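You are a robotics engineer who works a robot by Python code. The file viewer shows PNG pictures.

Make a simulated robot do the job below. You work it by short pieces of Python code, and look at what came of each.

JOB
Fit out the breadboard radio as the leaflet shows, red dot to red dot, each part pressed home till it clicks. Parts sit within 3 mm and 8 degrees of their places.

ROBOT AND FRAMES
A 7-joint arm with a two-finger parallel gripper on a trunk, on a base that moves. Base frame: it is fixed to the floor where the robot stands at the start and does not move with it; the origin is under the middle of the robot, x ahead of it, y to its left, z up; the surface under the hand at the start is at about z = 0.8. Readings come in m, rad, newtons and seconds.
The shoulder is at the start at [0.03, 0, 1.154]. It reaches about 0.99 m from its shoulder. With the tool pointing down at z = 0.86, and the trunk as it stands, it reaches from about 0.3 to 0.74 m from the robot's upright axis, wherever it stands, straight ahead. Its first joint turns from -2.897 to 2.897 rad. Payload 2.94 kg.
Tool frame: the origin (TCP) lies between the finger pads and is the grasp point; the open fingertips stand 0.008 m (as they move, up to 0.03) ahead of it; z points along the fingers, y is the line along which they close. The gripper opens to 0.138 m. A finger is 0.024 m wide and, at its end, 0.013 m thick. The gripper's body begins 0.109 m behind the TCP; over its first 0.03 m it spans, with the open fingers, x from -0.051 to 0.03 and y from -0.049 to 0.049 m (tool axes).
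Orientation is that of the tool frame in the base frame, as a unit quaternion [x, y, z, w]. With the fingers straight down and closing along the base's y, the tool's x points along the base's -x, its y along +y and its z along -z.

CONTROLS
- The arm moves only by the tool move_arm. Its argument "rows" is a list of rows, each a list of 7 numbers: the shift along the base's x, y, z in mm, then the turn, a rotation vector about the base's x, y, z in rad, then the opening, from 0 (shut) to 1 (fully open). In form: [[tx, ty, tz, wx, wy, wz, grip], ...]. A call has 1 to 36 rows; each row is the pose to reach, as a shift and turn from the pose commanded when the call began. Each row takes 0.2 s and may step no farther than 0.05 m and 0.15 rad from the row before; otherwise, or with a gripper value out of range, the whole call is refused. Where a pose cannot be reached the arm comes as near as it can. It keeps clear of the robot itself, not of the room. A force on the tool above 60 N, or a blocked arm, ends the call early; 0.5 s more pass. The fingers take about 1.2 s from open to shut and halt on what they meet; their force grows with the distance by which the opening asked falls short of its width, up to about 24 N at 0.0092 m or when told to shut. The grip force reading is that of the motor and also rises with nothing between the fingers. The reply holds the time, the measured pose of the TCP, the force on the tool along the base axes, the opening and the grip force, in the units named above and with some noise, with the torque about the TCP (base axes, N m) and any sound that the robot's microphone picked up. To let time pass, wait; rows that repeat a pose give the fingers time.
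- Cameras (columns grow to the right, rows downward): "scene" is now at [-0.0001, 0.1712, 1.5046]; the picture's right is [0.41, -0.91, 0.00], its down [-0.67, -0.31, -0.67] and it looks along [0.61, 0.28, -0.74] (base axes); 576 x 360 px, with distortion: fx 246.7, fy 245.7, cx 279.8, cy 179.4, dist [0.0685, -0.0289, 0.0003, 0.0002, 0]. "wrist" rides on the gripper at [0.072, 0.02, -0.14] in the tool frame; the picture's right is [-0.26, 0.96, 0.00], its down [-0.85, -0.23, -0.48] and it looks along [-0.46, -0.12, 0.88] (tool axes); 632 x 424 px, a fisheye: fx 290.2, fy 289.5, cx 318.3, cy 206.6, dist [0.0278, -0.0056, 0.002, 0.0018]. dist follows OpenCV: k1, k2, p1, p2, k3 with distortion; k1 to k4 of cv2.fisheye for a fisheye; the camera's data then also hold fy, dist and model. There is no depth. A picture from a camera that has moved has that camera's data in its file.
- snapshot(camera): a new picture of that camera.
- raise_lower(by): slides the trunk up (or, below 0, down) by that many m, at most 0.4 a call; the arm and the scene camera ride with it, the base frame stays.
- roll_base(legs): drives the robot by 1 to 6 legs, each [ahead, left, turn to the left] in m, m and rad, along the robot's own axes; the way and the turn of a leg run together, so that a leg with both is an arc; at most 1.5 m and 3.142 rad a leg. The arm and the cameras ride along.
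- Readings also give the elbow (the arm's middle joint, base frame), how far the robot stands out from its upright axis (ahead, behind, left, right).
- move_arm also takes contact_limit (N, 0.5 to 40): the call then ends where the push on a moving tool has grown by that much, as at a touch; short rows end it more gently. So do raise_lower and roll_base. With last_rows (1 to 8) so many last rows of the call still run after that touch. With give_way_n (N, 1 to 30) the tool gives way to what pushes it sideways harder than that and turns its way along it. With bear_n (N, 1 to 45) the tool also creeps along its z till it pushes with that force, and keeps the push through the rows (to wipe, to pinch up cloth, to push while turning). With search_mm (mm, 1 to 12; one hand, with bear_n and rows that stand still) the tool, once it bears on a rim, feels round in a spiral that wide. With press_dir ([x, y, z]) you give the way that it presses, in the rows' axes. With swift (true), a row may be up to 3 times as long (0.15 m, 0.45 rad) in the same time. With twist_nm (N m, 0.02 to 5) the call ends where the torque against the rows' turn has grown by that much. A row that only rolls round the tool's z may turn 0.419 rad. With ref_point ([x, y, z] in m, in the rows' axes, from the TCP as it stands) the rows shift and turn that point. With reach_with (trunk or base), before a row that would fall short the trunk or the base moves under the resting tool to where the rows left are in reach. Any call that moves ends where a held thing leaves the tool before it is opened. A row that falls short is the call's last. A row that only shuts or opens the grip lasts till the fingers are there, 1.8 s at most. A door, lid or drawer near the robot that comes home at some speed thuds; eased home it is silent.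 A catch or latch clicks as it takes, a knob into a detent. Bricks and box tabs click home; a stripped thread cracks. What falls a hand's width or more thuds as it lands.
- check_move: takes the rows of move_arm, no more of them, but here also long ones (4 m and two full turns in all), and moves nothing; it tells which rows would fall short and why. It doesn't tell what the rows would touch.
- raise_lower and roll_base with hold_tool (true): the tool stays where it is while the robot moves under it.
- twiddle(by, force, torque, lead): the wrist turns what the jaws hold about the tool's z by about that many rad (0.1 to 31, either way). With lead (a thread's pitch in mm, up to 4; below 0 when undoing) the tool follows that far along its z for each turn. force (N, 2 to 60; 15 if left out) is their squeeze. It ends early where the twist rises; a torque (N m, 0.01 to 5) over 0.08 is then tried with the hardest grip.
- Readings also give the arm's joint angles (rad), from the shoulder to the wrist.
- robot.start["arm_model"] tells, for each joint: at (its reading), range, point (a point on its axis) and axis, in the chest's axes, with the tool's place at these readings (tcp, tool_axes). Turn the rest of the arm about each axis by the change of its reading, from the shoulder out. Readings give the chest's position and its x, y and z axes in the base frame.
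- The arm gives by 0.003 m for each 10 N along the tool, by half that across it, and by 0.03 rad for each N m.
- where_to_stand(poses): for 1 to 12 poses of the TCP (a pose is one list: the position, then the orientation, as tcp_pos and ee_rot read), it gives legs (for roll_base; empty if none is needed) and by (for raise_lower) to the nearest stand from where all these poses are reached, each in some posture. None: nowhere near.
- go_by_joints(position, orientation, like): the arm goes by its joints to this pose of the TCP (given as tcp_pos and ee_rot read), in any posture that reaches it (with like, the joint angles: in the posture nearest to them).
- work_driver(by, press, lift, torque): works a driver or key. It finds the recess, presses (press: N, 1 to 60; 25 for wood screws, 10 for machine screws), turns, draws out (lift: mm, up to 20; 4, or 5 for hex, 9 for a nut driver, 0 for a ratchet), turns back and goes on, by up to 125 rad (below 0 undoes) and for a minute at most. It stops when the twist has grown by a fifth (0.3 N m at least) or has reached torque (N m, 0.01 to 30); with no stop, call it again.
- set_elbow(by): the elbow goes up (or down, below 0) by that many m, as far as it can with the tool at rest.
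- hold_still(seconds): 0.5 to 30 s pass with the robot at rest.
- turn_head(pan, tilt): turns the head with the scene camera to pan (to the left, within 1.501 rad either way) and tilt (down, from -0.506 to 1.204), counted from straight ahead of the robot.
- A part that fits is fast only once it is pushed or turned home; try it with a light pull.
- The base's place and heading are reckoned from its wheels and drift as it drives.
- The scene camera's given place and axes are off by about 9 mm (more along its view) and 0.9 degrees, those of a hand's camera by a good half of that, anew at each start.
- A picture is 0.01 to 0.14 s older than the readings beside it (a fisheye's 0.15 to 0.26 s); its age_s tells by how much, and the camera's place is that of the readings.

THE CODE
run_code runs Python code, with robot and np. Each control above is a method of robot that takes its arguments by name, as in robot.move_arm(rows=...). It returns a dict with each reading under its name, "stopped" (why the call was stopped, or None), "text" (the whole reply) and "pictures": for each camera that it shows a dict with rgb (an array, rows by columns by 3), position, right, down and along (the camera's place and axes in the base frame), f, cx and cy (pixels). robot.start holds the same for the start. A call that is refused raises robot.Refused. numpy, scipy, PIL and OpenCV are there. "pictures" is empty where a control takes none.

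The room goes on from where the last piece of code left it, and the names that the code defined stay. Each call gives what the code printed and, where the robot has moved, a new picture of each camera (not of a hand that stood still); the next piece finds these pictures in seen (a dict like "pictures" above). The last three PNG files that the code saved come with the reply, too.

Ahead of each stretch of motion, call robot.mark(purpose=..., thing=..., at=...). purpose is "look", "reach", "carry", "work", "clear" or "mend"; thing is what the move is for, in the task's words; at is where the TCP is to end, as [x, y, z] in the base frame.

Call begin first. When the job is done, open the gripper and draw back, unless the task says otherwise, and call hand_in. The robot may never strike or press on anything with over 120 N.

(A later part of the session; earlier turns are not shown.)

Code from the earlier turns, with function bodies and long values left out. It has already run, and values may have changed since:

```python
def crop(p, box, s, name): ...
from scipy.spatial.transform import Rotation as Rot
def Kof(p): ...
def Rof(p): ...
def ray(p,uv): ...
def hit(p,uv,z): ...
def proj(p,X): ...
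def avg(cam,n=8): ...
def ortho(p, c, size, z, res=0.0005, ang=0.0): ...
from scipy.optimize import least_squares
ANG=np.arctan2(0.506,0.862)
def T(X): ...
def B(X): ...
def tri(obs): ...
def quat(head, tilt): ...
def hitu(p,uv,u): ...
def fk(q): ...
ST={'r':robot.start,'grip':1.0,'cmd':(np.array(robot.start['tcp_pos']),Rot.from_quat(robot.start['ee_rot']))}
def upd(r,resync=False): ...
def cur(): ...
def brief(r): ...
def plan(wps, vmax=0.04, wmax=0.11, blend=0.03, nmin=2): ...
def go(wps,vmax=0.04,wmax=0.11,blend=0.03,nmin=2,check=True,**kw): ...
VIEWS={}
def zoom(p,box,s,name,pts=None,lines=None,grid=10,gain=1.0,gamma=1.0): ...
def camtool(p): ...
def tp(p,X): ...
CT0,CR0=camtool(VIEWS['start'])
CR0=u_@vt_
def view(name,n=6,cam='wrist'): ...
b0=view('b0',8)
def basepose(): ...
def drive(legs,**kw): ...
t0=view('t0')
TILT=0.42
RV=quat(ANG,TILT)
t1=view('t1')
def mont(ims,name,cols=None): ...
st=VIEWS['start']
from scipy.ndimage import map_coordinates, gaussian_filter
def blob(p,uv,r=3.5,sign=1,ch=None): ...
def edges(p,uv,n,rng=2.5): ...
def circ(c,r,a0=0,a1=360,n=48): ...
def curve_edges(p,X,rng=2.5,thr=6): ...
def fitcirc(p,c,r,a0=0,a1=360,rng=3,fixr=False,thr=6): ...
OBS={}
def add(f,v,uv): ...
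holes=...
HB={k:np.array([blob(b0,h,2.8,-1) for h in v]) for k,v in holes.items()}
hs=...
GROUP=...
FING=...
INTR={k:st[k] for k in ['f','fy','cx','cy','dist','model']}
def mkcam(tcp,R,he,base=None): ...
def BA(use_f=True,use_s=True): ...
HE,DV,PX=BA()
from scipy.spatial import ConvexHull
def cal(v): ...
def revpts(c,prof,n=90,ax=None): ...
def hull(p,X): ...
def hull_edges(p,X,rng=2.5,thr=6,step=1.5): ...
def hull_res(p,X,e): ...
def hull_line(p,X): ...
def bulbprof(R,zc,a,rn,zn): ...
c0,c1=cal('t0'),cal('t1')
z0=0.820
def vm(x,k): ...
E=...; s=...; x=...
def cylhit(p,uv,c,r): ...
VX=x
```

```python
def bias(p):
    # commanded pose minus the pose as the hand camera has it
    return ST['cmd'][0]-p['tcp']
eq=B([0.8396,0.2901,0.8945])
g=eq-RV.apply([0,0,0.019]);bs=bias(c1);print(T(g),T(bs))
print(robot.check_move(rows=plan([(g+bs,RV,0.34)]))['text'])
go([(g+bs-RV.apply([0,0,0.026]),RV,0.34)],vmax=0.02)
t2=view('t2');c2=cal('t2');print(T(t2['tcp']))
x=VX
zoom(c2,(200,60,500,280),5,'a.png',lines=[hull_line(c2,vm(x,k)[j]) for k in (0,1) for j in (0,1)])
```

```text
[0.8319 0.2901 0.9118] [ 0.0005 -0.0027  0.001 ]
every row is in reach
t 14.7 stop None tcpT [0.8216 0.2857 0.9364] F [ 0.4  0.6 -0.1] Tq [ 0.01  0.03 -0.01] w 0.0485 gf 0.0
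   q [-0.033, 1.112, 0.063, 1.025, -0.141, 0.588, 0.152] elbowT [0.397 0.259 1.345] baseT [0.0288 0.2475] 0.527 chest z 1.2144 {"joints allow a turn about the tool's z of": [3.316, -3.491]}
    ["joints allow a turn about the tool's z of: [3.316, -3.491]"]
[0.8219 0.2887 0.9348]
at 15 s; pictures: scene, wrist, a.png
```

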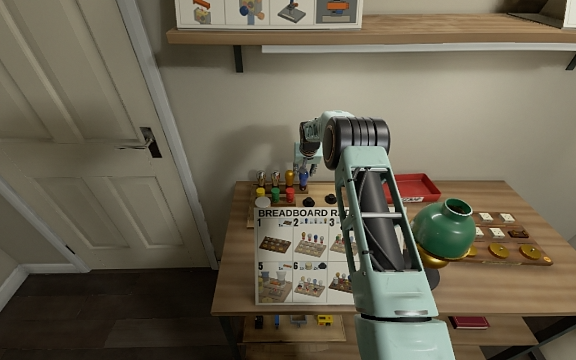

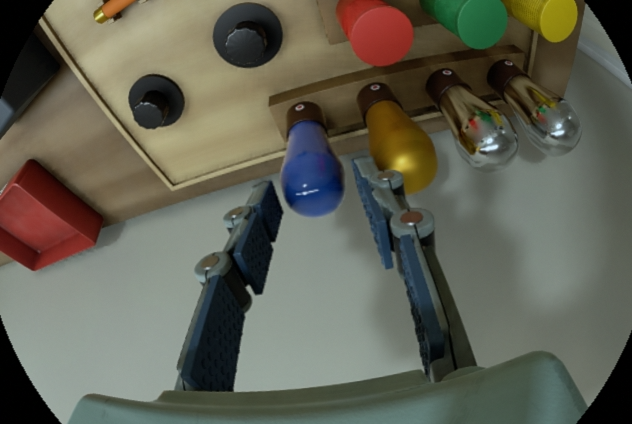

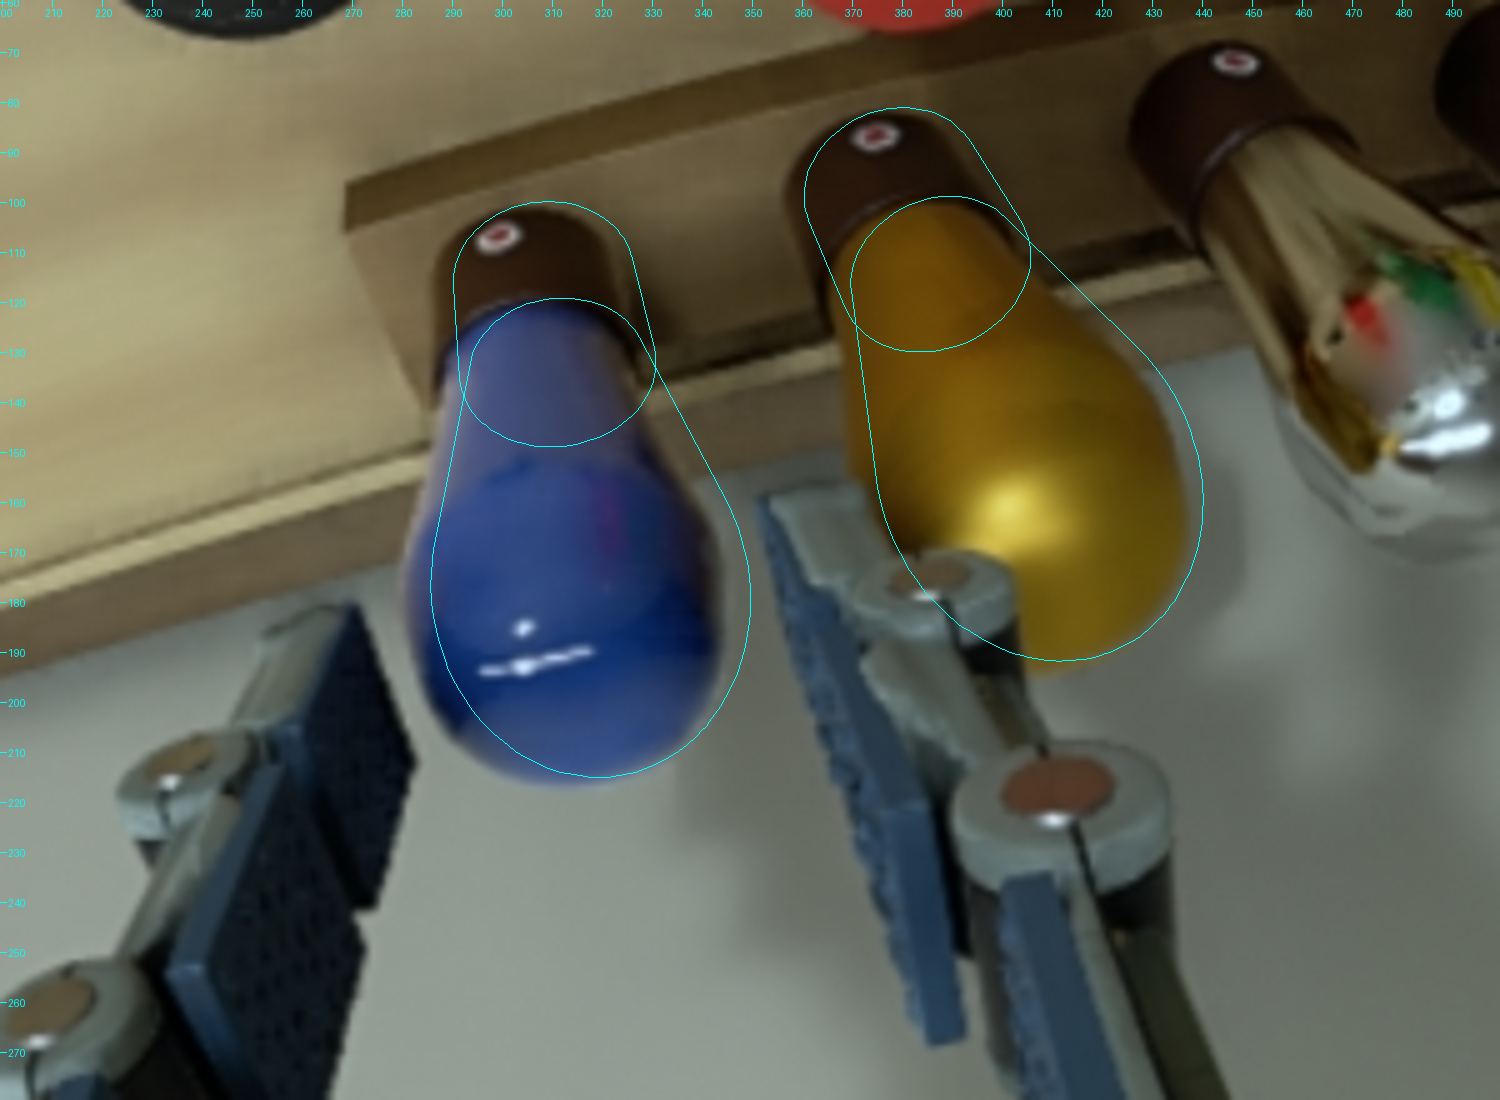

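```python
def dotc(p,uv,r=5.5):
    g=p['rgb'].astype(float)[...,0];u=np.array(uv,float)
    # ring centre by an ellipse through its outer edge
    a=np.linspace(0,2*np.pi,32,endpoint=False);rs=np.arange(0,r+.01,.1)
    for it in range(3):
        v=map_coordinates(g,[u[1]+np.outer(np.sin(a),rs),u[0]+np.outer(np.cos(a),rs)],order=3)
        d=-np.gradient(v,axis=1);rr=rs[d.argmax(1)];P=u+np.c_[np.cos(a),np.sin(a)]*rr[:,None]
        def f(q):
            Q=P-q[:2];return (np.sqrt((q[2]*Q[:,0]+q[4]*Q[:,1])**2+(q[3]*Q[:,1])**2)-1)*3
        s=least_squares(f,[u[0],u[1],1/rr[0],1/rr[8],0],loss='cauchy',f_scale=.3);u=s.x[:2]
    return u
for k,uv in enumerate([(298.8,106.7),(374.3,86.5),(446,71.7),(508.5,62.7)]):
    add('dot%d'%k,'t2',dotc(t2,uv,6));a=dotc(t1,OBS['dot%d'%k]['t1'],5);print(OBS['dot%d'%k],a);add('dot%d'%k,'t1',a)
for nm,uv,z,r in [('red',(380.5,36),0.877,0.0175),('green',(481,24),0.877,0.0175),('yel',(558,20),0.877,0.0175),('k1',(248,34),0.81,0.026),('k2',(156,101),0.81,0.026)]:
    c,rr,e=fitcirc(c2,T(hit(c2,[uv],z))[0],r,rng=4);add(nm,'t2',proj(c2,B(c))[0]);print(nm,c,round(rr,4),round(e,2))
add('rack1','t2',(268,96.3));add('traycorner','t2',(172.3,189.5))
def BA(use_f=True,use_s=True,sp=0.0015,sr=0.003):
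    vs=sorted({v for o in OBS.values() for v in o});fs=[f for f in OBS if len(OBS[f])>1];ws=list(FING)
    X0=np.array([tri([(VIEWS[v],uv) for v,uv in OBS[f].items()])[0] for f in fs])
    x0=np.r_[np.zeros(6),np.zeros(6*len(vs)),X0.ravel(),[0.012,0.027,0.001,0.013,0.013,-0.03],[0.008+(0.1377-w)*0.2 for w in ws],np.zeros(len(ws))]
    def un(x):
        i=6+6*len(vs);j=i+3*len(fs);return x[:6],x[6:i].reshape(-1,6),x[i:j].reshape(-1,3),x[j:j+6],x[j+6:j+6+len(ws)],x[j+6+len(ws):]
    def f(x,parts=False):
        he,dv,X,g,zt,dw=un(x);r0=list(he[:3]/0.004)+list(he[3:]/0.007)+list((dv[:,:3]/sp).ravel())+list((dv[:,3:]/sr).ravel())
        cams={v:mkcam(VIEWS[v]['tcp']+d[:3],Rot.from_rotvec(d[3:])*VIEWS[v]['R'],he) for v,d in zip(vs,dv)}
        r1=[];gz={}
        for fn,Xi in zip(fs,X):
            for v,uv in OBS[fn].items(): r1+=list((proj(cams[v],Xi)[0]-uv)/(0.2 if fn in GROUP else 0.6))
            if fn in GROUP: gz.setdefault(GROUP[fn],[]).append(Xi[2])
        for z in gz.values(): r1+=list((np.array(z)-np.mean(z))/0.0002)
        c=mkcam(np.zeros(3),Rot.identity(),he);r2=[]
        for w,z,d in zip(ws,zt,dw):
            for s,o in zip((-1,1),FING[w]):
                y=w/2+g[2]+d;Pn=[[g[0],s*y,z],[-g[0],s*y,z],[-g[0],s*y,z-g[1]],[g[3],s*(y+g[4]),z+g[5]]]
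                r2+=list(((proj(c,Pn)-np.array(o))/0.6).ravel())
        r3=[(g[0]-0.012)/0.0005,g[2]/0.002,(zt[0]-0.008)/0.001]+list(dw/0.0004)
        if parts: return r0,r1,r2,r3
        return np.r_[r0,np.array(r1)*(1 if use_s else 1e-3),np.array(r2)*(1 if use_f else 1e-3),r3]
    s=least_squares(f,x0,x_scale=0.001,loss='soft_l1',f_scale=2);he,dv,X,g,zt,dw=un(s.x)
    sd=np.sqrt(np.diag(np.linalg.pinv(s.jac.T@s.jac)))[:6]
    print('he',he*1000,'sd',sd*1000,'rms',[round(float(np.sqrt(np.mean(np.square(a)))),2) for a in f(s.x,True)]);print(' g',g,'zt',zt,'dw',dw)
    return he,dict(zip(vs,dv)),dict(zip(fs,X))
HE,DV,PX=BA()
for k,v in DV.items(): print(k,T(v[:3])*1000,T(v[3:])*1000)
for k,v in PX.items(): print(k,T(v))
```

```text
{'t0': array([350.3, 124.7]), 't1': array([303.5,  95.5]), 't2': array([299.0828, 106.9723])} [303.5898  95.6285]
{'t0': array([394. , 114.3]), 't1': array([364.7,  79. ]), 't2': array([374.7333,  86.8358])} [365.0753  79.3148]
{'t0': array([435., 105.]), 't1': array([424.3,  66.3]), 't2': array([446.6317,  71.9718])} [424.4946  66.4868]
{'t0': array([473. ,  97.3]), 't1': array([478. ,  57.5]), 't2': array([508.1763,  62.6598])} [478.2439  57.6046]
red [0.7638 0.3476 0.877 ] 0.0177 0.05
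green [0.763  0.4106 0.877 ] 0.0178 0.04
yel [0.7621 0.4737 0.877 ] 0.0179 0.08
k1 [0.7605 0.2655 0.81  ] 0.0263 0.13
k2 [0.7813 0.1692 0.81  ] 0.0269 0.39
he [-4.4738  2.4879  4.9488 -0.6837 18.4377  2.0134] sd [1.0205 0.7055 2.0696 3.3338 5.4199 2.1134] rms [0.73, 0.44, 1.0, 0.51]
 g [ 0.0117  0.0338  0.0013  0.0122  0.0139 -0.0358] zt [0.0077 0.0277 0.0301] dw [ 0.0003 -0.     -0.0002]
b0 [-0.2735 -0.2399 -0.5146] [-0.6874  0.7022  1.0966]
start [0.2735 0.2399 0.5146] [ 1.3478 -1.3328 -0.8202]
t0 [ 1.6421 -1.3354 -0.0178] [-0.2057 -3.6113 -0.165 ]
t1 [-1.6452 -0.6164  1.034 ] [-1.2758  1.6927 -0.2425]
t2 [ 0.325   1.928  -1.0131] [-0.1871  1.1039 -0.3166]
dot0 [0.8203 0.2886 0.8331]
dot1 [0.8197 0.3489 0.8332]
dot2 [0.8189 0.409  0.8332]
dot3 [0.8182 0.4692 0.8332]
red [0.7613 0.348  0.8829]
green [0.7606 0.4082 0.8829]
yel [0.7598 0.4685 0.8829]
k1 [0.7602 0.2675 0.8092]
k2 [0.781  0.1708 0.8091]
traycorner [0.8783 0.1244 0.8127]
rack1 [0.8136 0.2649 0.8128]
s4 [ 0.6696 -0.4692  0.8356]
s3 [ 0.6724 -0.3931  0.8355]
s2 [ 0.6757 -0.3169  0.8355]
c3 [ 0.6006 -0.3874  0.8355]
c2 [ 0.6037 -0.3171  0.8356]
tcorner [ 0.9126 -0.6386  0.8003]
sticker [ 0.501  -0.4949  0.8203]
at 15 s; pictures: none, as the robot has not moved
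```

```python
r=upd(robot.hold_still(seconds=0.5));brief(r)
t2b=view('t2b');print(T(t2b['tcp']),T(t2['tcp']),t2['age_s'],t2b['age_s'])
for k in range(4): print(dotc(t2b,OBS['dot%d'%k]['t2'],6)-OBS['dot%d'%k]['t2'])
```

```text
t 15.2 stop None tcpT [0.8214 0.2856 0.9364] F [-0.9  0.2 -0.7] Tq [0.01 0.06 0.01] w 0.0485 gf 0.1
   q [-0.033, 1.112, 0.061, 1.026, -0.141, 0.586, 0.154] elbowT [0.397 0.259 1.345] baseT [0.0288 0.2475] 0.527 chest z 1.2144 {'mean force': [0.1, 0.32, -0.4]}
    ['mean force: [0.1, 0.32, -0.4]']
[0.8218 0.2886 0.9348] [0.8219 0.2887 0.9348] 0.178 0.188
[-0.0853 -1.3916]
[-0.1268 -1.2804]
[-0.0917 -1.2195]
[-0.0173 -1.2179]
at 15 s; pictures: scene, wrist
```

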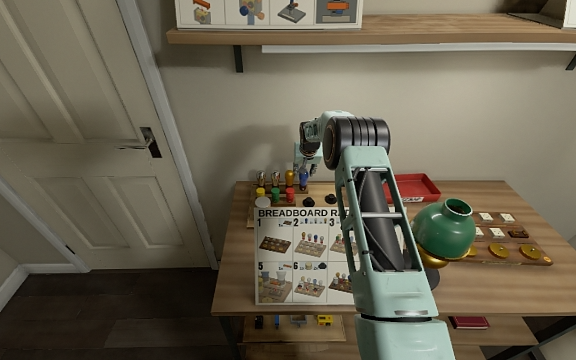

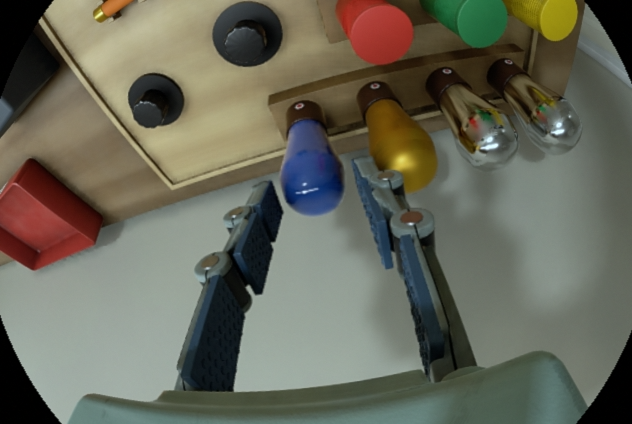

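```python
for k in range(4): add('dot%d'%k,'t2b',dotc(t2b,OBS['dot%d'%k]['t2'],6))
c2=cal('t2b')
for nm,z,r in [('red',0.88,0.0175),('green',0.88,0.0175),('yel',0.88,0.0175),('k1',0.81,0.026),('k2',0.81,0.026)]:
    c,rr,e=fitcirc(c2,T(hit(c2,[OBS[nm]['t2']],z))[0],r,rng=3);add(nm,'t2b',proj(c2,B(c))[0]);print(nm,c,round(rr,4),round(e,2))
for z in (0.828,0.831,0.834): X=T(hit(c2,[OBS['dot%d'%k]['t2b'] for k in range(4)],z));print(z,X[0],np.diff(X[:,1]),np.diff(X[:,0]))
def look(name,n=6,hold=0.5):
    if hold: r=upd(robot.hold_still(seconds=hold));ST['mf']=T(r['mean force'])
    view(name,n);p=cal(name);print('look',name,'tcpT',T(p['tcp']),'rot err',T((p['R']*ST['cmd'][1].inv()).as_rotvec()),'meanF',ST.get('mf'),'w',p['w']);return p
z0=0.826
x=VX.copy();x[4:]*=0.98;x[:4]=[0.835,0.2866,0.8345,0.347]
for rng in (4,2.5,1.5):
    E=[]
    for p in (c2,):
        for k in (0,1):
            Xb,Xs,c=vm(x,k);e=hull_edges(p,Xb,rng)
            if k==1: e=e[~((e[:,1]>150)&(e[:,0]<405))]
            E.append((p,k,0,e))
            e=hull_edges(p,Xs,rng);e=e[hull_res(p,Xb,e)>1.5];E.append((p,k,1,e))
    s=least_squares(lambda x:np.concatenate([hull_res(p,vm(x,k)[j],e) for p,k,j,e in E]),x,x_scale=.001,loss='cauchy',f_scale=.4);x=s.x
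print(x,np.median(abs(s.fun)))
zoom(c2,(260,60,460,230),6,'a.png',lines=[hull_line(p,vm(x,k)[j]) for k in (0,1) for j in (0,1)],pts=np.concatenate([e for q,k,j,e in E]))
for k in (0,1): print(cylhit(c2,OBS['dot%d'%k]['t2b'],vm(x,k)[2],x[8]))
```

```text
red [0.7616 0.3469 0.88  ] 0.0173 0.06
green [0.7608 0.4086 0.88  ] 0.0174 0.06
yel [0.7599 0.4703 0.88  ] 0.0176 0.1
k1 [0.7589 0.2655 0.81  ] 0.0263 0.11
k2 [0.7796 0.1691 0.81  ] 0.0268 0.38
0.828 [0.8224 0.2861 0.828 ] [0.0619 0.062  0.062 ] [-0.0006 -0.0007 -0.0007]
0.831 [0.8206 0.2865 0.831 ] [0.0609 0.0611 0.0611] [-0.0006 -0.0007 -0.0007]
0.834 [0.8189 0.2869 0.834 ] [0.06   0.0601 0.0602] [-0.0006 -0.0007 -0.0007]
[0.834  0.2871 0.8333 0.3467 0.0208 0.0742 0.0255 0.0136 0.015  0.027 ] 0.31049978630517217
(np.float64(0.9253286906304272), np.float64(0.007755290309332363))
(np.float64(-0.6031101615068234), np.float64(0.007938414587258247))
at 15 s; pictures: a.png
```

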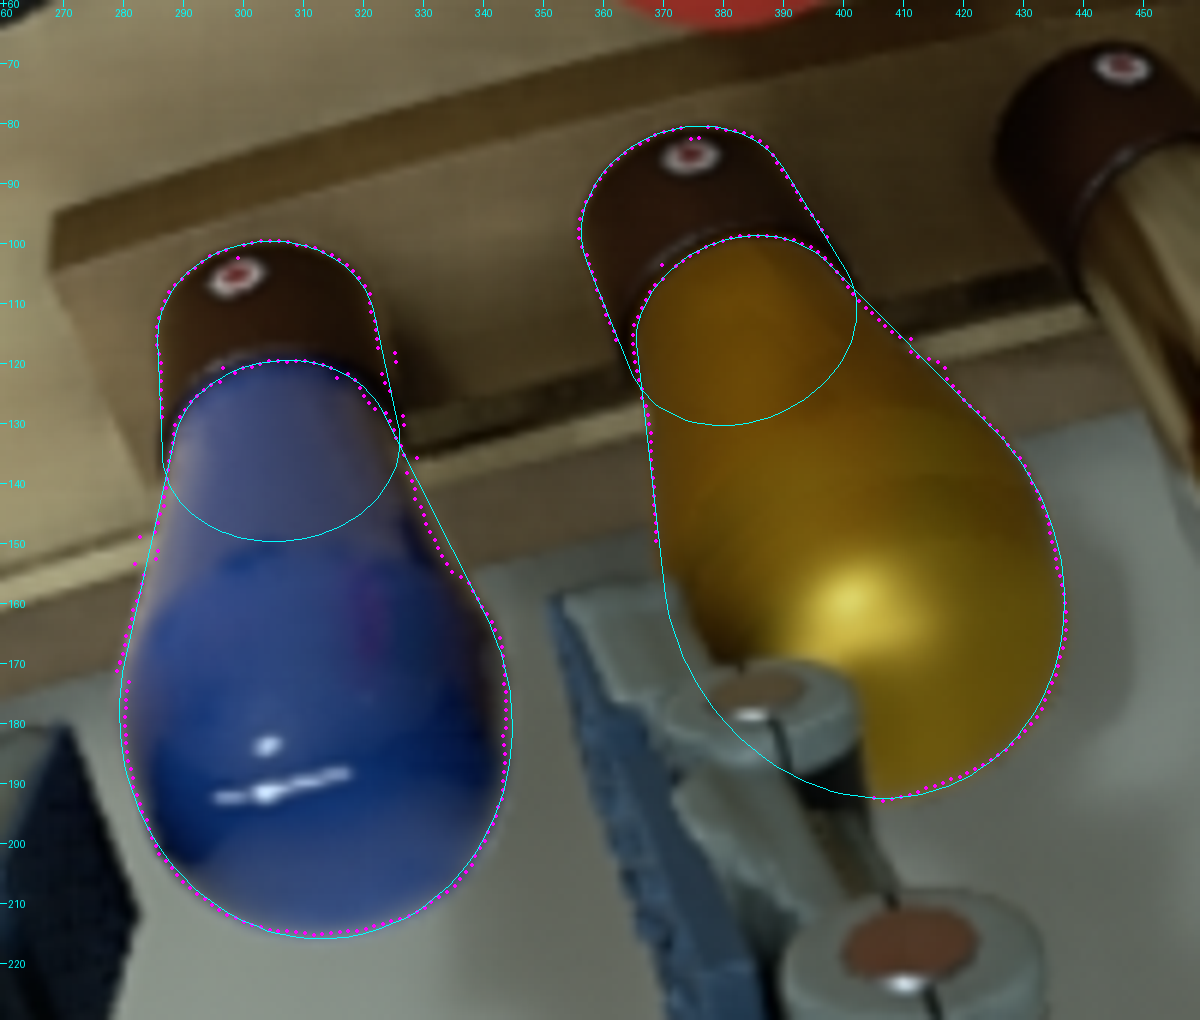

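```python
VX=x.copy()
eq=B([0.836,0.2865,0.8975])
g=eq-RV.apply([0,0,0.019]);bs=bias(c2);print(T(g),T(bs))
r=go([(g+bs,RV,0.34)],vmax=0.008,contact_limit=4)
if not r['stopped']:
    c3=look('t3')
    r=upd(robot.move_arm(rows=[[0,0,0,0,0,0,0.2]]));ST['grip']=0.2;brief(r)
    c4=look('t4')
    mont([zoom(c,(220,70,430,270),3.6,None,grid=20) for c in (c3,c4)],'a.png')
```

```text
[0.8283 0.2865 0.9148] [-0.     -0.0012  0.0017]
t 16.6 stop None tcpT [0.8283 0.2839 0.9167] F [-0.  -0.7 -0.5] Tq [0.06 0.   0.01] w 0.0485 gf 0.1
   q [-0.03, 1.166, 0.063, 0.972, -0.141, 0.585, 0.147] elbowT [0.404 0.261 1.323] baseT [0.0288 0.2475] 0.527 chest z 1.2144 {"joints allow a turn about the tool's z of": [3.316, -3.491]}
    ["joints allow a turn about the tool's z of: [3.316, -3.491]"]
look t3 tcpT [0.8278 0.2859 0.9168] rot err [-0.0013 -0.0036 -0.0039] meanF [-0.0345  0.0202 -0.2   ] w 0.0485
t 17.9 stop None tcpT [0.8283 0.2839 0.9169] F [-0.2 -0.3 -0.2] Tq [ 0.02 -0.01 -0.01] w 0.0429 gf 23.8
   q [-0.03, 1.166, 0.063, 0.974, -0.141, 0.583, 0.147] elbowT [0.404 0.261 1.323] baseT [0.0288 0.2475] 0.527 chest z 1.2144 {'mean force': [-0.28, -0.21, 0.01], "joints allow a turn about the tool's z of": [3.316, -3.491]}
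    ['mean force: [-0.28, -0.21, 0.01]', "joints allow a turn about the tool's z of: [3.316, -3.491]"]
look t4 tcpT [0.8277 0.286  0.9169] rot err [-0.0014 -0.0038 -0.0039] meanF [-0.129   0.2149 -0.07  ] w 0.0429
at 18 s; pictures: scene, wrist, a.png
```

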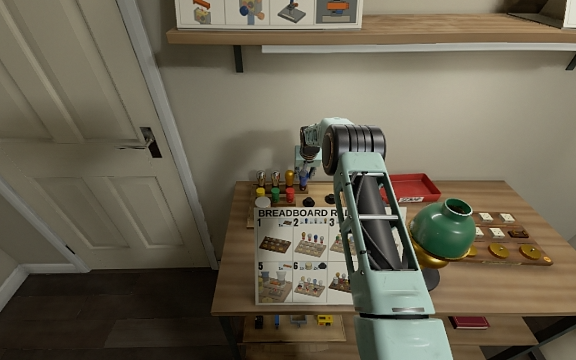

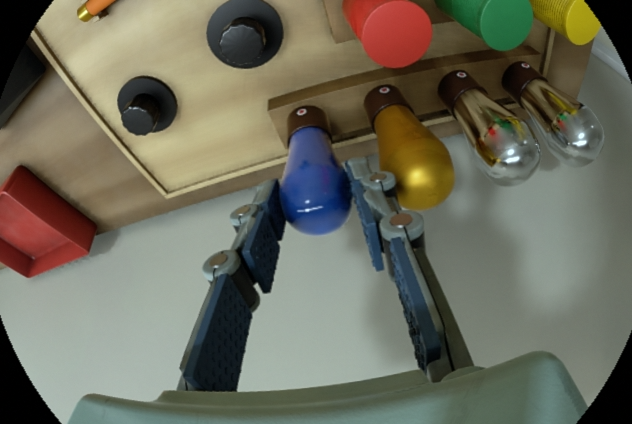

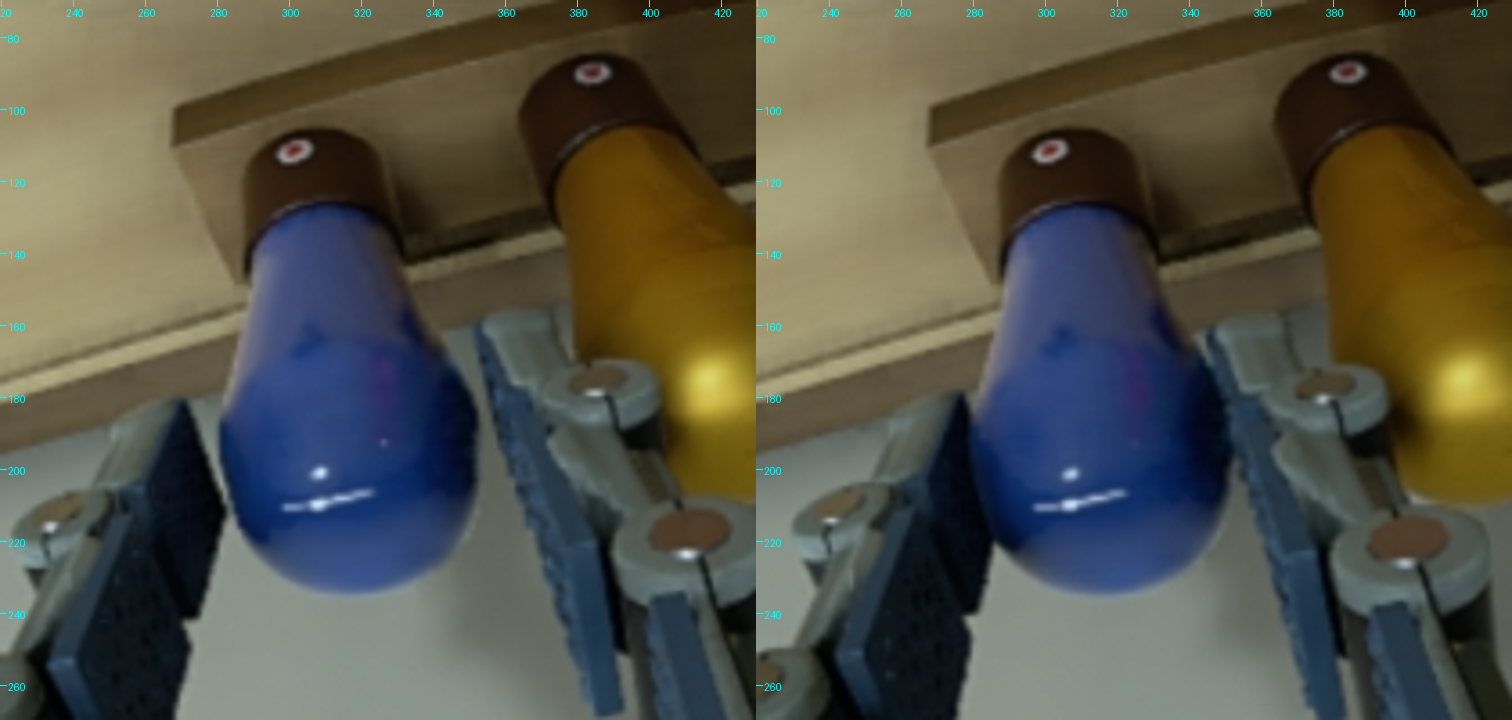

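```python
for k,uv in enumerate([(301.3,111.3),(383.7,89.7),(461.5,74.3),(526,65.5)]): add('dot%d'%k,'t4',dotc(c4,uv,7))
for z in (0.825,0.828,0.831,0.834):
    for v,p in (('t2b',c2),('t4',c4)):
        X=T(hit(p,[OBS['dot%d'%k][v] for k in range(4)],z));print(z,v,X[0],np.diff(X[:,1]),np.diff(X[:,0]))
robot.mark(purpose="carry",thing="blue valve",at=list(map(float,B([0.663,-0.393,0.932]))))
p0=ST['cmd'][0]
go([(p0+[0,0,0.03],RV,0.2)],vmax=0.008,contact_limit=15)
if not ST['r']['stopped']:
    go([(p0+B([-0.01,0,0.09]),RV,0.2),(B([0.75,0.20,1.045]),RV,0.2)],vmax=0.03)
c5=look('t5')
mont([zoom(c,(220,70,430,270),3.6,None,grid=20) for c in (c4,c5)],'a.png')
```

```text
0.825 t2b [0.8241 0.2858 0.825 ] [0.0628 0.0629 0.0629] [-0.0006 -0.0007 -0.0007]
0.825 t4 [0.8251 0.2853 0.825 ] [0.0637 0.0636 0.0636] [-0.0009 -0.0007 -0.0008]
0.828 t2b [0.8224 0.2861 0.828 ] [0.0619 0.062  0.062 ] [-0.0006 -0.0007 -0.0007]
0.828 t4 [0.8232 0.2856 0.828 ] [0.0627 0.0625 0.0626] [-0.0009 -0.0007 -0.0008]
0.831 t2b [0.8206 0.2865 0.831 ] [0.0609 0.0611 0.0611] [-0.0006 -0.0007 -0.0007]
0.831 t4 [0.8214 0.286  0.831 ] [0.0617 0.0615 0.0615] [-0.0009 -0.0007 -0.0008]
0.834 t2b [0.8189 0.2869 0.834 ] [0.06   0.0601 0.0602] [-0.0006 -0.0007 -0.0007]
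0.834 t4 [0.8195 0.2863 0.834 ] [0.0607 0.0605 0.0605] [-0.0009 -0.0007 -0.0008]
t 20.3 stop None tcpT [0.8287 0.2843 0.9468] F [-0.1 -0.4 -0.4] Tq [ 0.02 -0.02 -0.02] w 0.0429 gf 23.4
   q [-0.028, 1.115, 0.066, 0.984, -0.138, 0.623, 0.141] elbowT [0.4   0.258 1.342] baseT [0.0288 0.2475] 0.527 chest z 1.2144 {"joints allow a turn about the tool's z of": [3.316, -3.491]}
    ["joints allow a turn about the tool's z of: [3.316, -3.491]"]
t 22.5 stop None tcpT [0.7491 0.1982 1.0444] F [-0.7 -0.  -0.3] Tq [ 0.01 -0.02 -0.01] w 0.0429 gf 24.2
   q [0.162, 0.745, 0.127, 1.41, -0.099, 0.571, -0.012] elbowT [0.328 0.21  1.456] baseT [0.0288 0.2475] 0.527 chest z 1.2144 {"joints allow a turn about the tool's z of": [3.665, -3.491]}
    ["joints allow a turn about the tool's z of: [3.665, -3.491]"]
look t5 tcpT [0.7497 0.2016 1.0451] rot err [ 0.0005 -0.0023 -0.0041] meanF [-0.1971 -0.1974 -0.39  ] w 0.0429
at 23 s; pictures: scene, wrist, a.png
```

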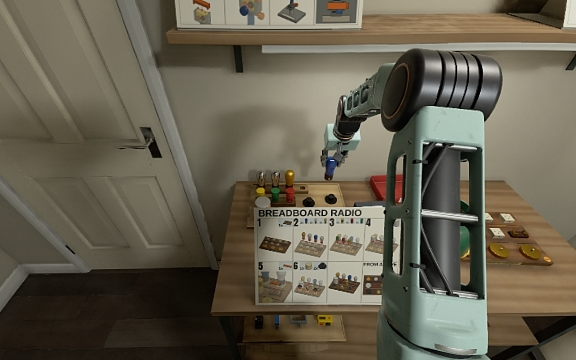

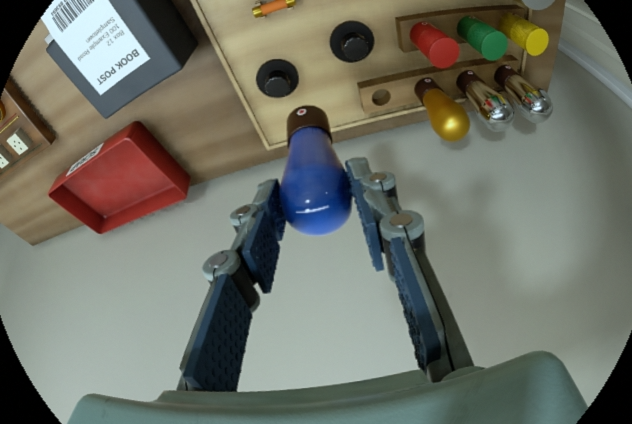

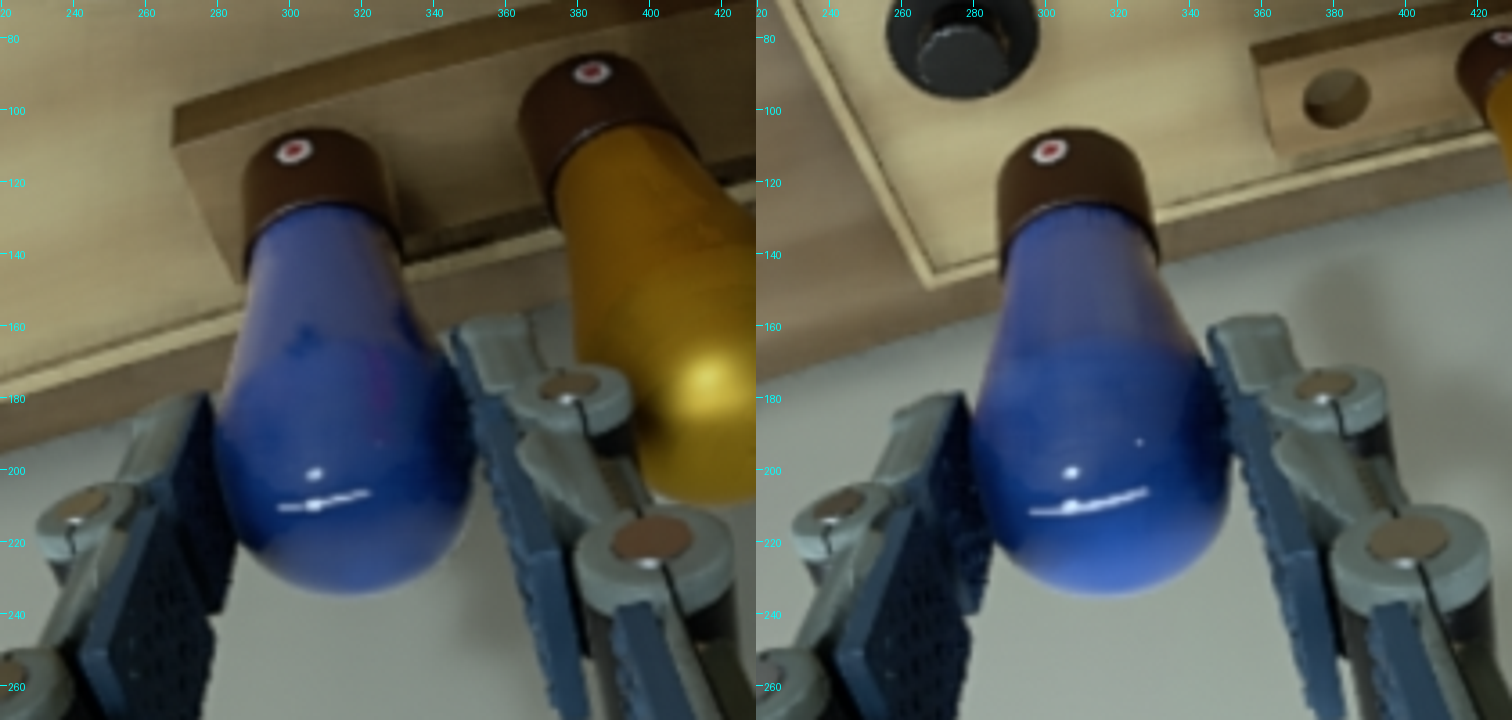

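```python
for k in (1,2,3):
    uv=proj(c5,hit(c4,[OBS['dot%d'%k]['t4']],0.828))[0];add('dot%d'%k,'t5',dotc(c5,uv,4.5));print(uv,OBS['dot%d'%k]['t5'])
for nm,z,r in [('red',0.88,0.0175),('green',0.88,0.0175),('yel',0.88,0.0175),('k1',0.81,0.026),('k2',0.81,0.026)]:
    for v,p in (('t4',c4),('t5',c5)):
        c,rr,e=fitcirc(p,T(hit(c2,[OBS[nm]['t2b']],z))[0],r,rng=3);add(nm,v,proj(p,B(c))[0]);print(nm,v,c,round(rr,4),round(e,2))
drive([[0,-0.25,0]])
RS=quat(ANG-np.radians(2.8),TILT)
go([(B([0.72,-0.24,1.03]),RS,0.2),(B([0.660,-0.393,0.975]),RS,0.2)],vmax=0.035)
d0=look('d0')
zoom(d0,(100,0,560,240),3.3,'a.png',grid=20)
```

```text
[425.8021  81.1447] [427.3258  80.0686]
[469.0122  73.2939] [469.6167  72.2582]
[507.4305  67.4955] [507.7643  66.8844]
red t4 [0.7618 0.3473 0.88  ] 0.0175 0.06
red t5 [0.761  0.3489 0.88  ] 0.0172 0.1
green t4 [0.7609 0.4097 0.88  ] 0.0176 0.05
green t5 [0.7602 0.41   0.88  ] 0.0173 0.13
yel t4 [0.76   0.4721 0.88  ] 0.0176 0.05
yel t5 [0.7596 0.4714 0.88  ] 0.0174 0.13
k1 t4 [0.759 0.265 0.81 ] 0.0264 0.08
k1 t5 [0.758 0.267 0.81 ] 0.0263 0.18
k2 t4 [0.7798 0.1681 0.81  ] 0.0271 0.34
k2 t5 [0.7787 0.1698 0.81  ] 0.0264 0.27
t 25.6 stop None tcpT [ 0.7511 -0.0421  1.0437] F [-1.2 -1.  -0.2] Tq [ 0.03  0.02 -0.01] w 0.0429 gf 24.1
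   q [0.162, 0.745, 0.127, 1.41, -0.099, 0.571, -0.012] elbowT [ 0.328 -0.035  1.456] baseT [ 0.0345 -0.0018] 0.533 chest z 1.2144 {}
t 28.7 stop None tcpT [ 0.659  -0.3916  0.9757] F [-0.3  0.5  0.6] Tq [ 0.04  0.   -0.04] w 0.0429 gf 24.1
   q [0.852, 0.981, 0.312, 1.21, -0.002, 0.637, -0.667] elbowT [ 0.278 -0.228  1.388] baseT [ 0.0345 -0.0016] 0.533 chest z 1.2151 {"joints allow a turn about the tool's z of": [4.189, -2.793]}
    ["joints allow a turn about the tool's z of: [4.189, -2.793]"]
look d0 tcpT [ 0.6595 -0.3887  0.9765] rot err [ 0.0004 -0.0022  0.0034] meanF [-0.204   0.1661 -0.43  ] w 0.0429
at 29 s; pictures: scene, wrist, a.png
```

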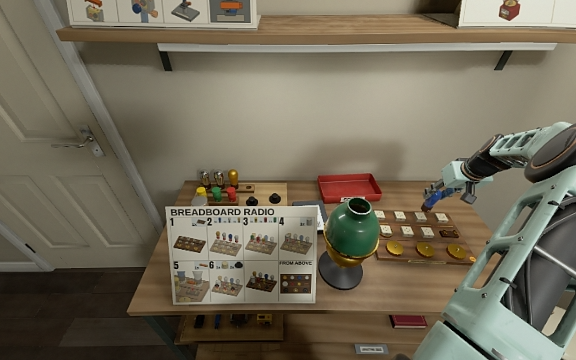

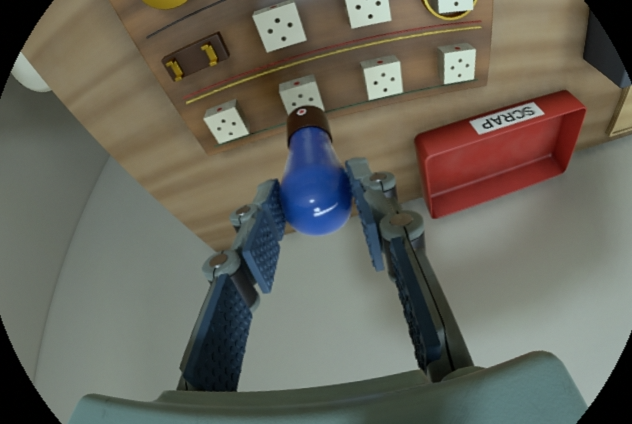

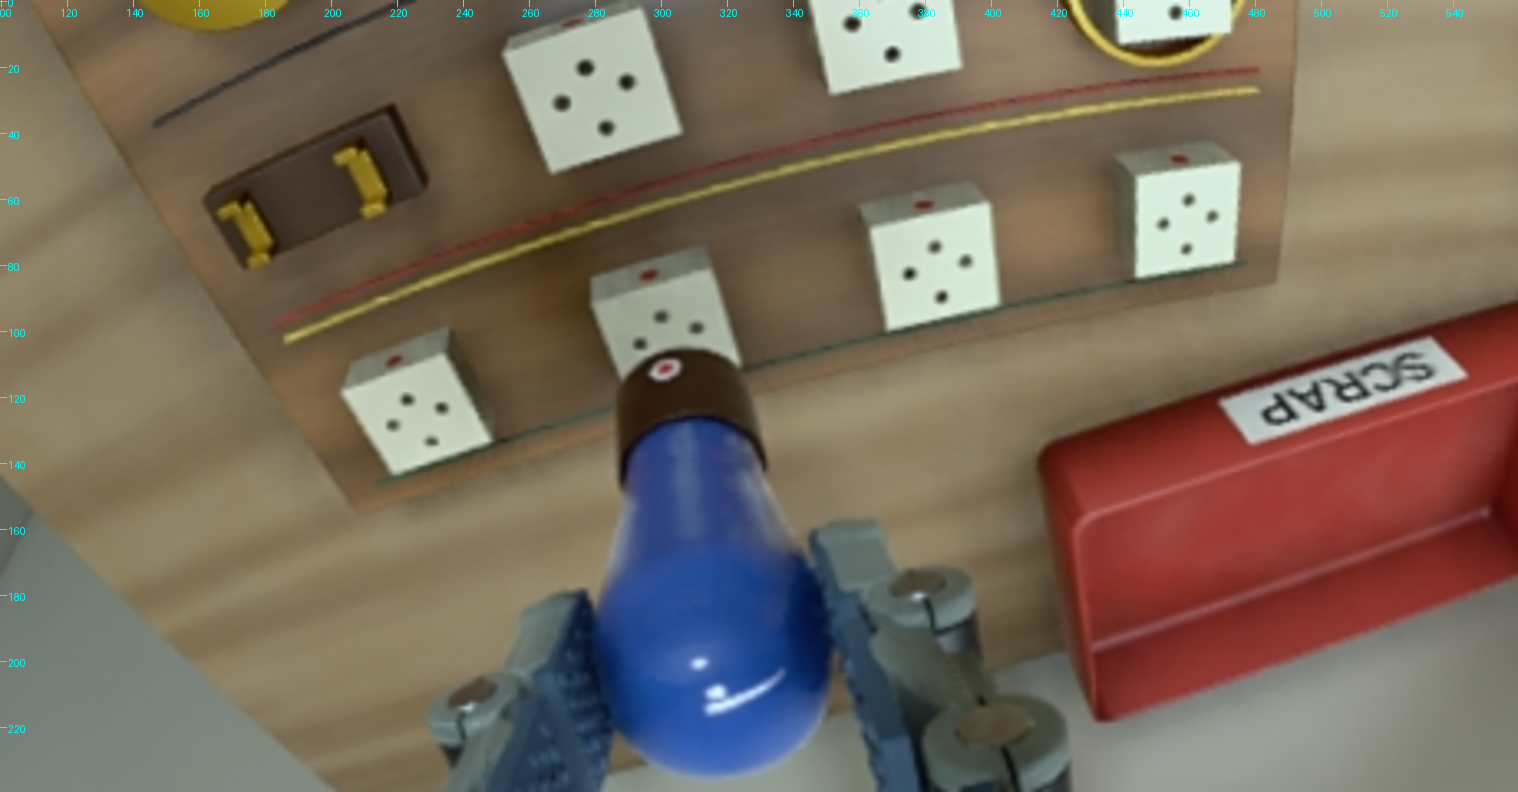

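```python
for o in OBS.values():
    for v in ('t0','t1','t2'): o.pop(v,None)
HE,DV,PX=BA(sp=0.0007,sr=0.0015)
for k,v in DV.items(): print(k,T(v[:3])*1000,T(v[3:])*1000)
for k,v in PX.items(): print(k,T(v))
d0=cal('d0')
h0={'s4':[(222.7,120.4),(233.2,123),(218.3,128.2),(230,133)],'s3':[(299.7,95.4),(310.3,98.7),(293.4,103.5)],'s2':[(382.7,74.2),(392,78.7),(375,82.2),(384.7,89.3)],'s1':[(459.6,60),(466.8,64.8),(452,67.2),(459,74.8)],'c3':[(276.7,20),(289.3,24.2),(269.7,30.7),(283,38.2)]}
H0={k:np.array([blob(d0,h,3.5,-1) for h in v]) for k,v in h0.items()}
for z in (0.836,):
    for k,v in H0.items(): X=T(hit(d0,v,z));print(k,X.mean(0),((X-X.mean(0))[:,:2]*1000).round(1).tolist())
def sqpts(c,yaw,h,sides=(0,1,2,3),n=12):
    out=[]
    for s in sides:
        a=yaw+s*np.pi/2;nn=np.array([np.cos(a),np.sin(a),0]);tt=np.array([-np.sin(a),np.cos(a),0])
        out.append(B(np.array(c)+h*nn+np.linspace(-.8,.8,n)[:,None]*h*tt))
    return out
def fitsq(p,c,yaw,h):
    c=np.array(c,float)
    for rg in (2.5,1.2):
        E=[T(hit(p,curve_edges(p,X,rg),c[2]))[:,:2] for X in sqpts(c,yaw,h)]
        s=least_squares(lambda q:np.concatenate([((e-q[:2])@[np.cos(q[2]+i*np.pi/2),np.sin(q[2]+i*np.pi/2)]-q[3])*1000 for i,e in enumerate(E)]),[c[0],c[1],yaw,h],loss='cauchy',f_scale=.3,x_scale=.001)
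        c[:2]=s.x[:2];yaw,h=s.x[2:]
    return c,yaw,h
for k in ('s4','s2','s1','c3'):
    X=T(hit(d0,H0[k],0.836));c,y,h=fitsq(d0,X.mean(0),-0.04,0.017);print(k,c,np.degrees(y),h,(Rot.from_euler('z',-y).apply(X-c)[:,:2]*1000).round(2).tolist())
```

```text
he [-4.0671  2.3776  5.3836 -0.9843 15.0648  1.595 ] sd [0.8635 0.5694 1.9752 2.6431 3.9594 1.7465] rms [0.6, 0.43, 1.03, 0.5]
 g [ 0.0117  0.0337  0.0012  0.0122  0.0139 -0.0357] zt [0.0077 0.0276 0.0299] dw [ 0.0003 -0.     -0.0002]
b0 [-0.1129 -0.2238 -0.194 ] [-0.3551  0.3198  0.583 ]
start [0.1129 0.2238 0.194 ] [ 0.6577 -0.5737 -0.3134]
t2b [-0.3853  0.194   0.7234] [-0.2828  0.0556  0.1346]
t4 [-0.0737  0.2984 -0.5022] [ 0.4697 -0.0552 -0.516 ]
t5 [ 0.5038 -0.5177 -0.1713] [-0.8804 -0.2748  0.0318]
dot0 [0.8192 0.2869 0.8344]
dot1 [0.8184 0.3471 0.8344]
dot2 [0.8177 0.4072 0.8344]
dot3 [0.817  0.4675 0.8344]
red [0.7601 0.3461 0.8839]
green [0.7592 0.4063 0.8839]
yel [0.7584 0.4665 0.8839]
k1 [0.759  0.2658 0.811 ]
k2 [0.7797 0.1695 0.8108]
s4 [ 0.6714 -0.4704  0.8347]
s3 [ 0.6741 -0.394   0.8346]
s2 [ 0.6774 -0.3174  0.8346]
c3 [ 0.6019 -0.3882  0.8346]
c2 [ 0.6049 -0.3176  0.8347]
tcorner [ 0.9137 -0.639   0.8018]
sticker [ 0.5021 -0.4958  0.8197]
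s4 [ 0.6745 -0.469   0.836 ] [[-7.3, 0.3], [-0.5, 8.1], [-1.2, -8.1], [9.0, -0.3]]
s3 [ 0.6744 -0.3919  0.836 ] [[-4.3, 0.1], [2.5, 8.1], [1.8, -8.2]]
s2 [ 0.6802 -0.3147  0.836 ] [[-7.4, 0.3], [-0.5, 8.2], [-1.1, -8.1], [9.0, -0.3]]
s1 [ 0.683  -0.2375  0.836 ] [[-7.4, 0.3], [-0.5, 8.2], [-1.1, -8.1], [9.0, -0.5]]
c3 [ 0.6047 -0.3863  0.836 ] [[-7.4, 0.3], [-0.5, 8.2], [-1.0, -8.0], [9.0, -0.4]]
s4 [ 0.6738 -0.469   0.836 ] -2.0562007431663747 0.016916333090859288 [[-6.63, -0.07], [-0.13, 8.05], [-0.19, -8.18], [9.75, -0.03]]
s2 [ 0.6795 -0.3148  0.836 ] -1.8569669120445296 0.016870822134290753 [[-6.62, 0.12], [-0.02, 8.23], [-0.06, -8.07], [9.77, 0.05]]
s1 [ 0.6823 -0.2375  0.836 ] -2.2924575690682296 0.016908808522921606 [[-6.67, 0.08], [-0.12, 8.22], [-0.1, -8.1], [9.69, -0.08]]
c3 [ 0.604  -0.3862  0.836 ] -2.0159104741901053 0.01687889241527054 [[-6.67, -0.01], [-0.06, 8.09], [0.01, -8.08], [9.73, -0.17]]
at 29 s; pictures: none, as the robot has not moved
```

```python
SOCK={'s1':(0,0.152),'s2':(0,0.076),'s3':(0,0),'s4':(0,-0.076),'c1':(-0.072,0.146),'c2':(-0.072,0.076),'c3':(-0.072,0.006)}
KITE=np.array([(-0.0065,0),(0,0.008),(0,-0.008),(0.0096,0)])
BD={'o':np.array([0.6745,-0.3915,0.8398]),'yaw':np.radians(-2.1)}
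def onb(xy,dz=0,bd=None):
    bd=bd or BD;xy=np.array(xy,float).reshape(-1,2);return bd['o']+Rot.from_euler('z',bd['yaw']).apply(np.c_[xy,np.zeros(len(xy))+dz])
def pert(p,d):
    q=dict(p);M=Rot.from_rotvec(B(d)).as_matrix()@Rof(p);q.update(right=M[:,0],down=M[:,1],along=M[:,2]);return q
def locboard(p,keys,search=0.012,show=None):
    M=np.concatenate([KITE+SOCK[k] for k in keys]);g=p['rgb'].astype(float).min(2);dog=gaussian_filter(g,3.5)-gaussian_filter(g,1.0);dog*=gaussian_filter(g,3.5)>90
    best=(-1e9,None)
    for dy in (0,-0.01,0.01,-0.02,0.02) if search>0.005 else (0,):
      X0=onb(M,0,{'o':BD['o'],'yaw':BD['yaw']+dy})
      for du in np.arange(-search,search+1e-6,0.001):
        for dv in np.arange(-search,search+1e-6,0.001):
            uv=proj(p,B(X0+[du,dv,0]));sc=map_coordinates(dog,[uv[:,1],uv[:,0]],order=1).sum()
            if sc>best[0]: best=(sc,du,dv,dy)
    x=np.r_[BD['o']+[best[1],best[2],0],BD['yaw']+best[3],0,0]
    pr=lambda x,M:proj(pert(p,[x[4],x[5],0]),B(onb(M,0,{'o':x[:3],'yaw':x[3]})))
    for it in range(3):
        uv=pr(x,M);ok=(uv[:,1]>4)&(uv[:,0]>4)&(uv[:,0]<627);ob=uv.copy()
        for i in np.where(ok)[0]:
            rr=0.0032*290/np.linalg.norm(B(onb(M[i]))[0]-p['position']);ob[i]=blob(p,uv[i],rr,-1)
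        ok&=(np.linalg.norm(ob-uv,axis=1)<(3,1.2,0.7)[it])&(map_coordinates(dog,[ob[:,1],ob[:,0]],order=1)>20)
        s=least_squares(lambda x:np.r_[((pr(x,M[ok])-ob[ok])/0.15).ravel(),x[4:]/0.002],x,x_scale=.001,loss='soft_l1');x=s.x
    # board as seen in this view's own frame
    d=Rot.from_rotvec([-x[4],-x[5],0]);c=T(p['position']);BD['o']=c+d.apply(x[:3]-c);BD['yaw']=x[3];BD['tilt']=d
    print('board',BD['o'],'yaw',round(np.degrees(x[3]),2),'tilt',x[4:],'n',ok.sum(),'rms px',round(float(np.sqrt(np.mean((pr(x,M[ok])-ob[ok])**2))),2))
def sockpos(xy,dz=0): return BD['o']+BD['tilt'].apply(onb(xy,dz)[0]-BD['o'])
c4=cal('t4')
zd=0.8345;X=T(hit(c4,[OBS['dot%d'%k]['t4'] for k in range(4)],zd));cz=c4['position'][2];zd=cz-(cz-zd)*0.18/np.linalg.norm(X[3]-X[0]);z0=zd-0.0079
x=VX.copy();x[:4]=[0.834,0.287,0.8335,0.347]
for rng in (4,2.5,1.5):
    E=[]
    for k in (0,1):
        Xb,Xs,c=vm(x,k);e=hull_edges(c4,Xb,rng)
        if k==1: e=e[~((e[:,1]>150)&(e[:,0]<405))]
        E.append((c4,k,0,e))
        e=hull_edges(c4,Xs,rng);e=e[hull_res(c4,Xb,e)>1.5];E.append((c4,k,1,e))
    s=least_squares(lambda x:np.concatenate([hull_res(p,vm(x,k)[j],e) for p,k,j,e in E]),x,x_scale=.001,loss='cauchy',f_scale=.4);x=s.x
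print(z0,x);VX=x.copy()
cb,rb,e=fitcirc(c4,[x[0],x[1],z0],0.015,95,265,rng=1.5);print(cb,rb,e,cylhit(c4,OBS['dot0']['t4'],cb,rb))
# held part: its foot centre and its axes in the tool frame
def hold_from(p,cT,yaw): return {'p':p['R'].inv().apply(B(cT)-p['tcp']),'R':p['R'].inv()*Rot.from_euler('z',ANG+yaw)}
HELD=hold_from(c4,cb,np.radians(0.7))
def aim(p,target,yaw,rot=True):
    # commanded pose that brings the held part's foot to target (table axes)
    Rn=Rot.from_euler('z',ANG+yaw)*HELD['R'].inv() if rot else p['R'];tn=B(target)-Rn.apply(HELD['p'])
    dR=Rn*p['R'].inv();print('  foot now',T(p['tcp']+p['R'].apply(HELD['p'])),'target',np.array(target),'turn',T((Rot.from_euler('z',ANG+yaw)*HELD['R'].inv()*p['R'].inv()).as_rotvec()))
    return ST['cmd'][0]+tn-p['tcp'],dR*ST['cmd'][1]
locboard(d0,['s1','s2','s3','s4','c2','c3'])
pt,Rt=aim(d0,sockpos(SOCK['s3'],0.022),BD['yaw'])
go([(pt,Rt,0.2)],vmax=0.015)
d1=look('d1');locboard(d1,['s1','s2','s4','c2','c3'],0.004)
pt,Rt=aim(d1,sockpos(SOCK['s3'],0.0),BD['yaw'],False)
zoom(d1,(170,20,480,200),4.8,'a.png',lines=[proj(d1,circ(sockpos(SOCK['s3']),0.015)),proj(d1,circ(T(d1['tcp']+d1['R'].apply(HELD['p'])),0.015))])
S4=view('S4',6,'scene');zoom(S4,(395,180,455,240),14,'b.png')
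```

```text
0.8271567488809619 [0.834  0.2867 0.8331 0.3467 0.021  0.0738 0.0245 0.0134 0.0151 0.0259]
[0.8343 0.2872 0.8272] 0.015412820688993302 0.10620893084009683 (np.float64(1.3656309974441574), np.float64(0.007664281370549558))
board [ 0.6752 -0.3932  0.8383] yaw -1.04 tilt [-0.0317 -0.0012] n 14 rms px 0.23
  foot now [ 0.6661 -0.3879  0.8873] target [ 0.6752 -0.3939  0.8603] turn [-0.0015 -0.0016  0.0107]
t 30.3 stop None tcpT [ 0.6687 -0.3965  0.9488] F [ 0.2 -0.6 -0.8] Tq [ 0.01  0.01 -0.02] w 0.0429 gf 23.6
   q [0.838, 1.061, 0.309, 1.133, -0.009, 0.639, -0.681] elbowT [ 0.289 -0.232  1.362] baseT [ 0.0345 -0.0016] 0.533 chest z 1.2151 {"joints allow a turn about the tool's z of": [4.189, -2.793]}
    ["joints allow a turn about the tool's z of: [4.189, -2.793]"]
look d1 tcpT [ 0.6695 -0.3949  0.9495] rot err [0.0039 0.0005 0.0041] meanF [-0.2263  0.1676 -0.63  ] w 0.0429
board [ 0.6752 -0.3935  0.8378] yaw -1.0 tilt [-0.0291  0.0002] n 12 rms px 0.19
  foot now [ 0.676  -0.3938  0.8602] target [ 0.6752 -0.3935  0.8378] turn [-0.0035 -0.0027  0.    ]
at 31 s; pictures: scene, wrist, a.png, b.png
```

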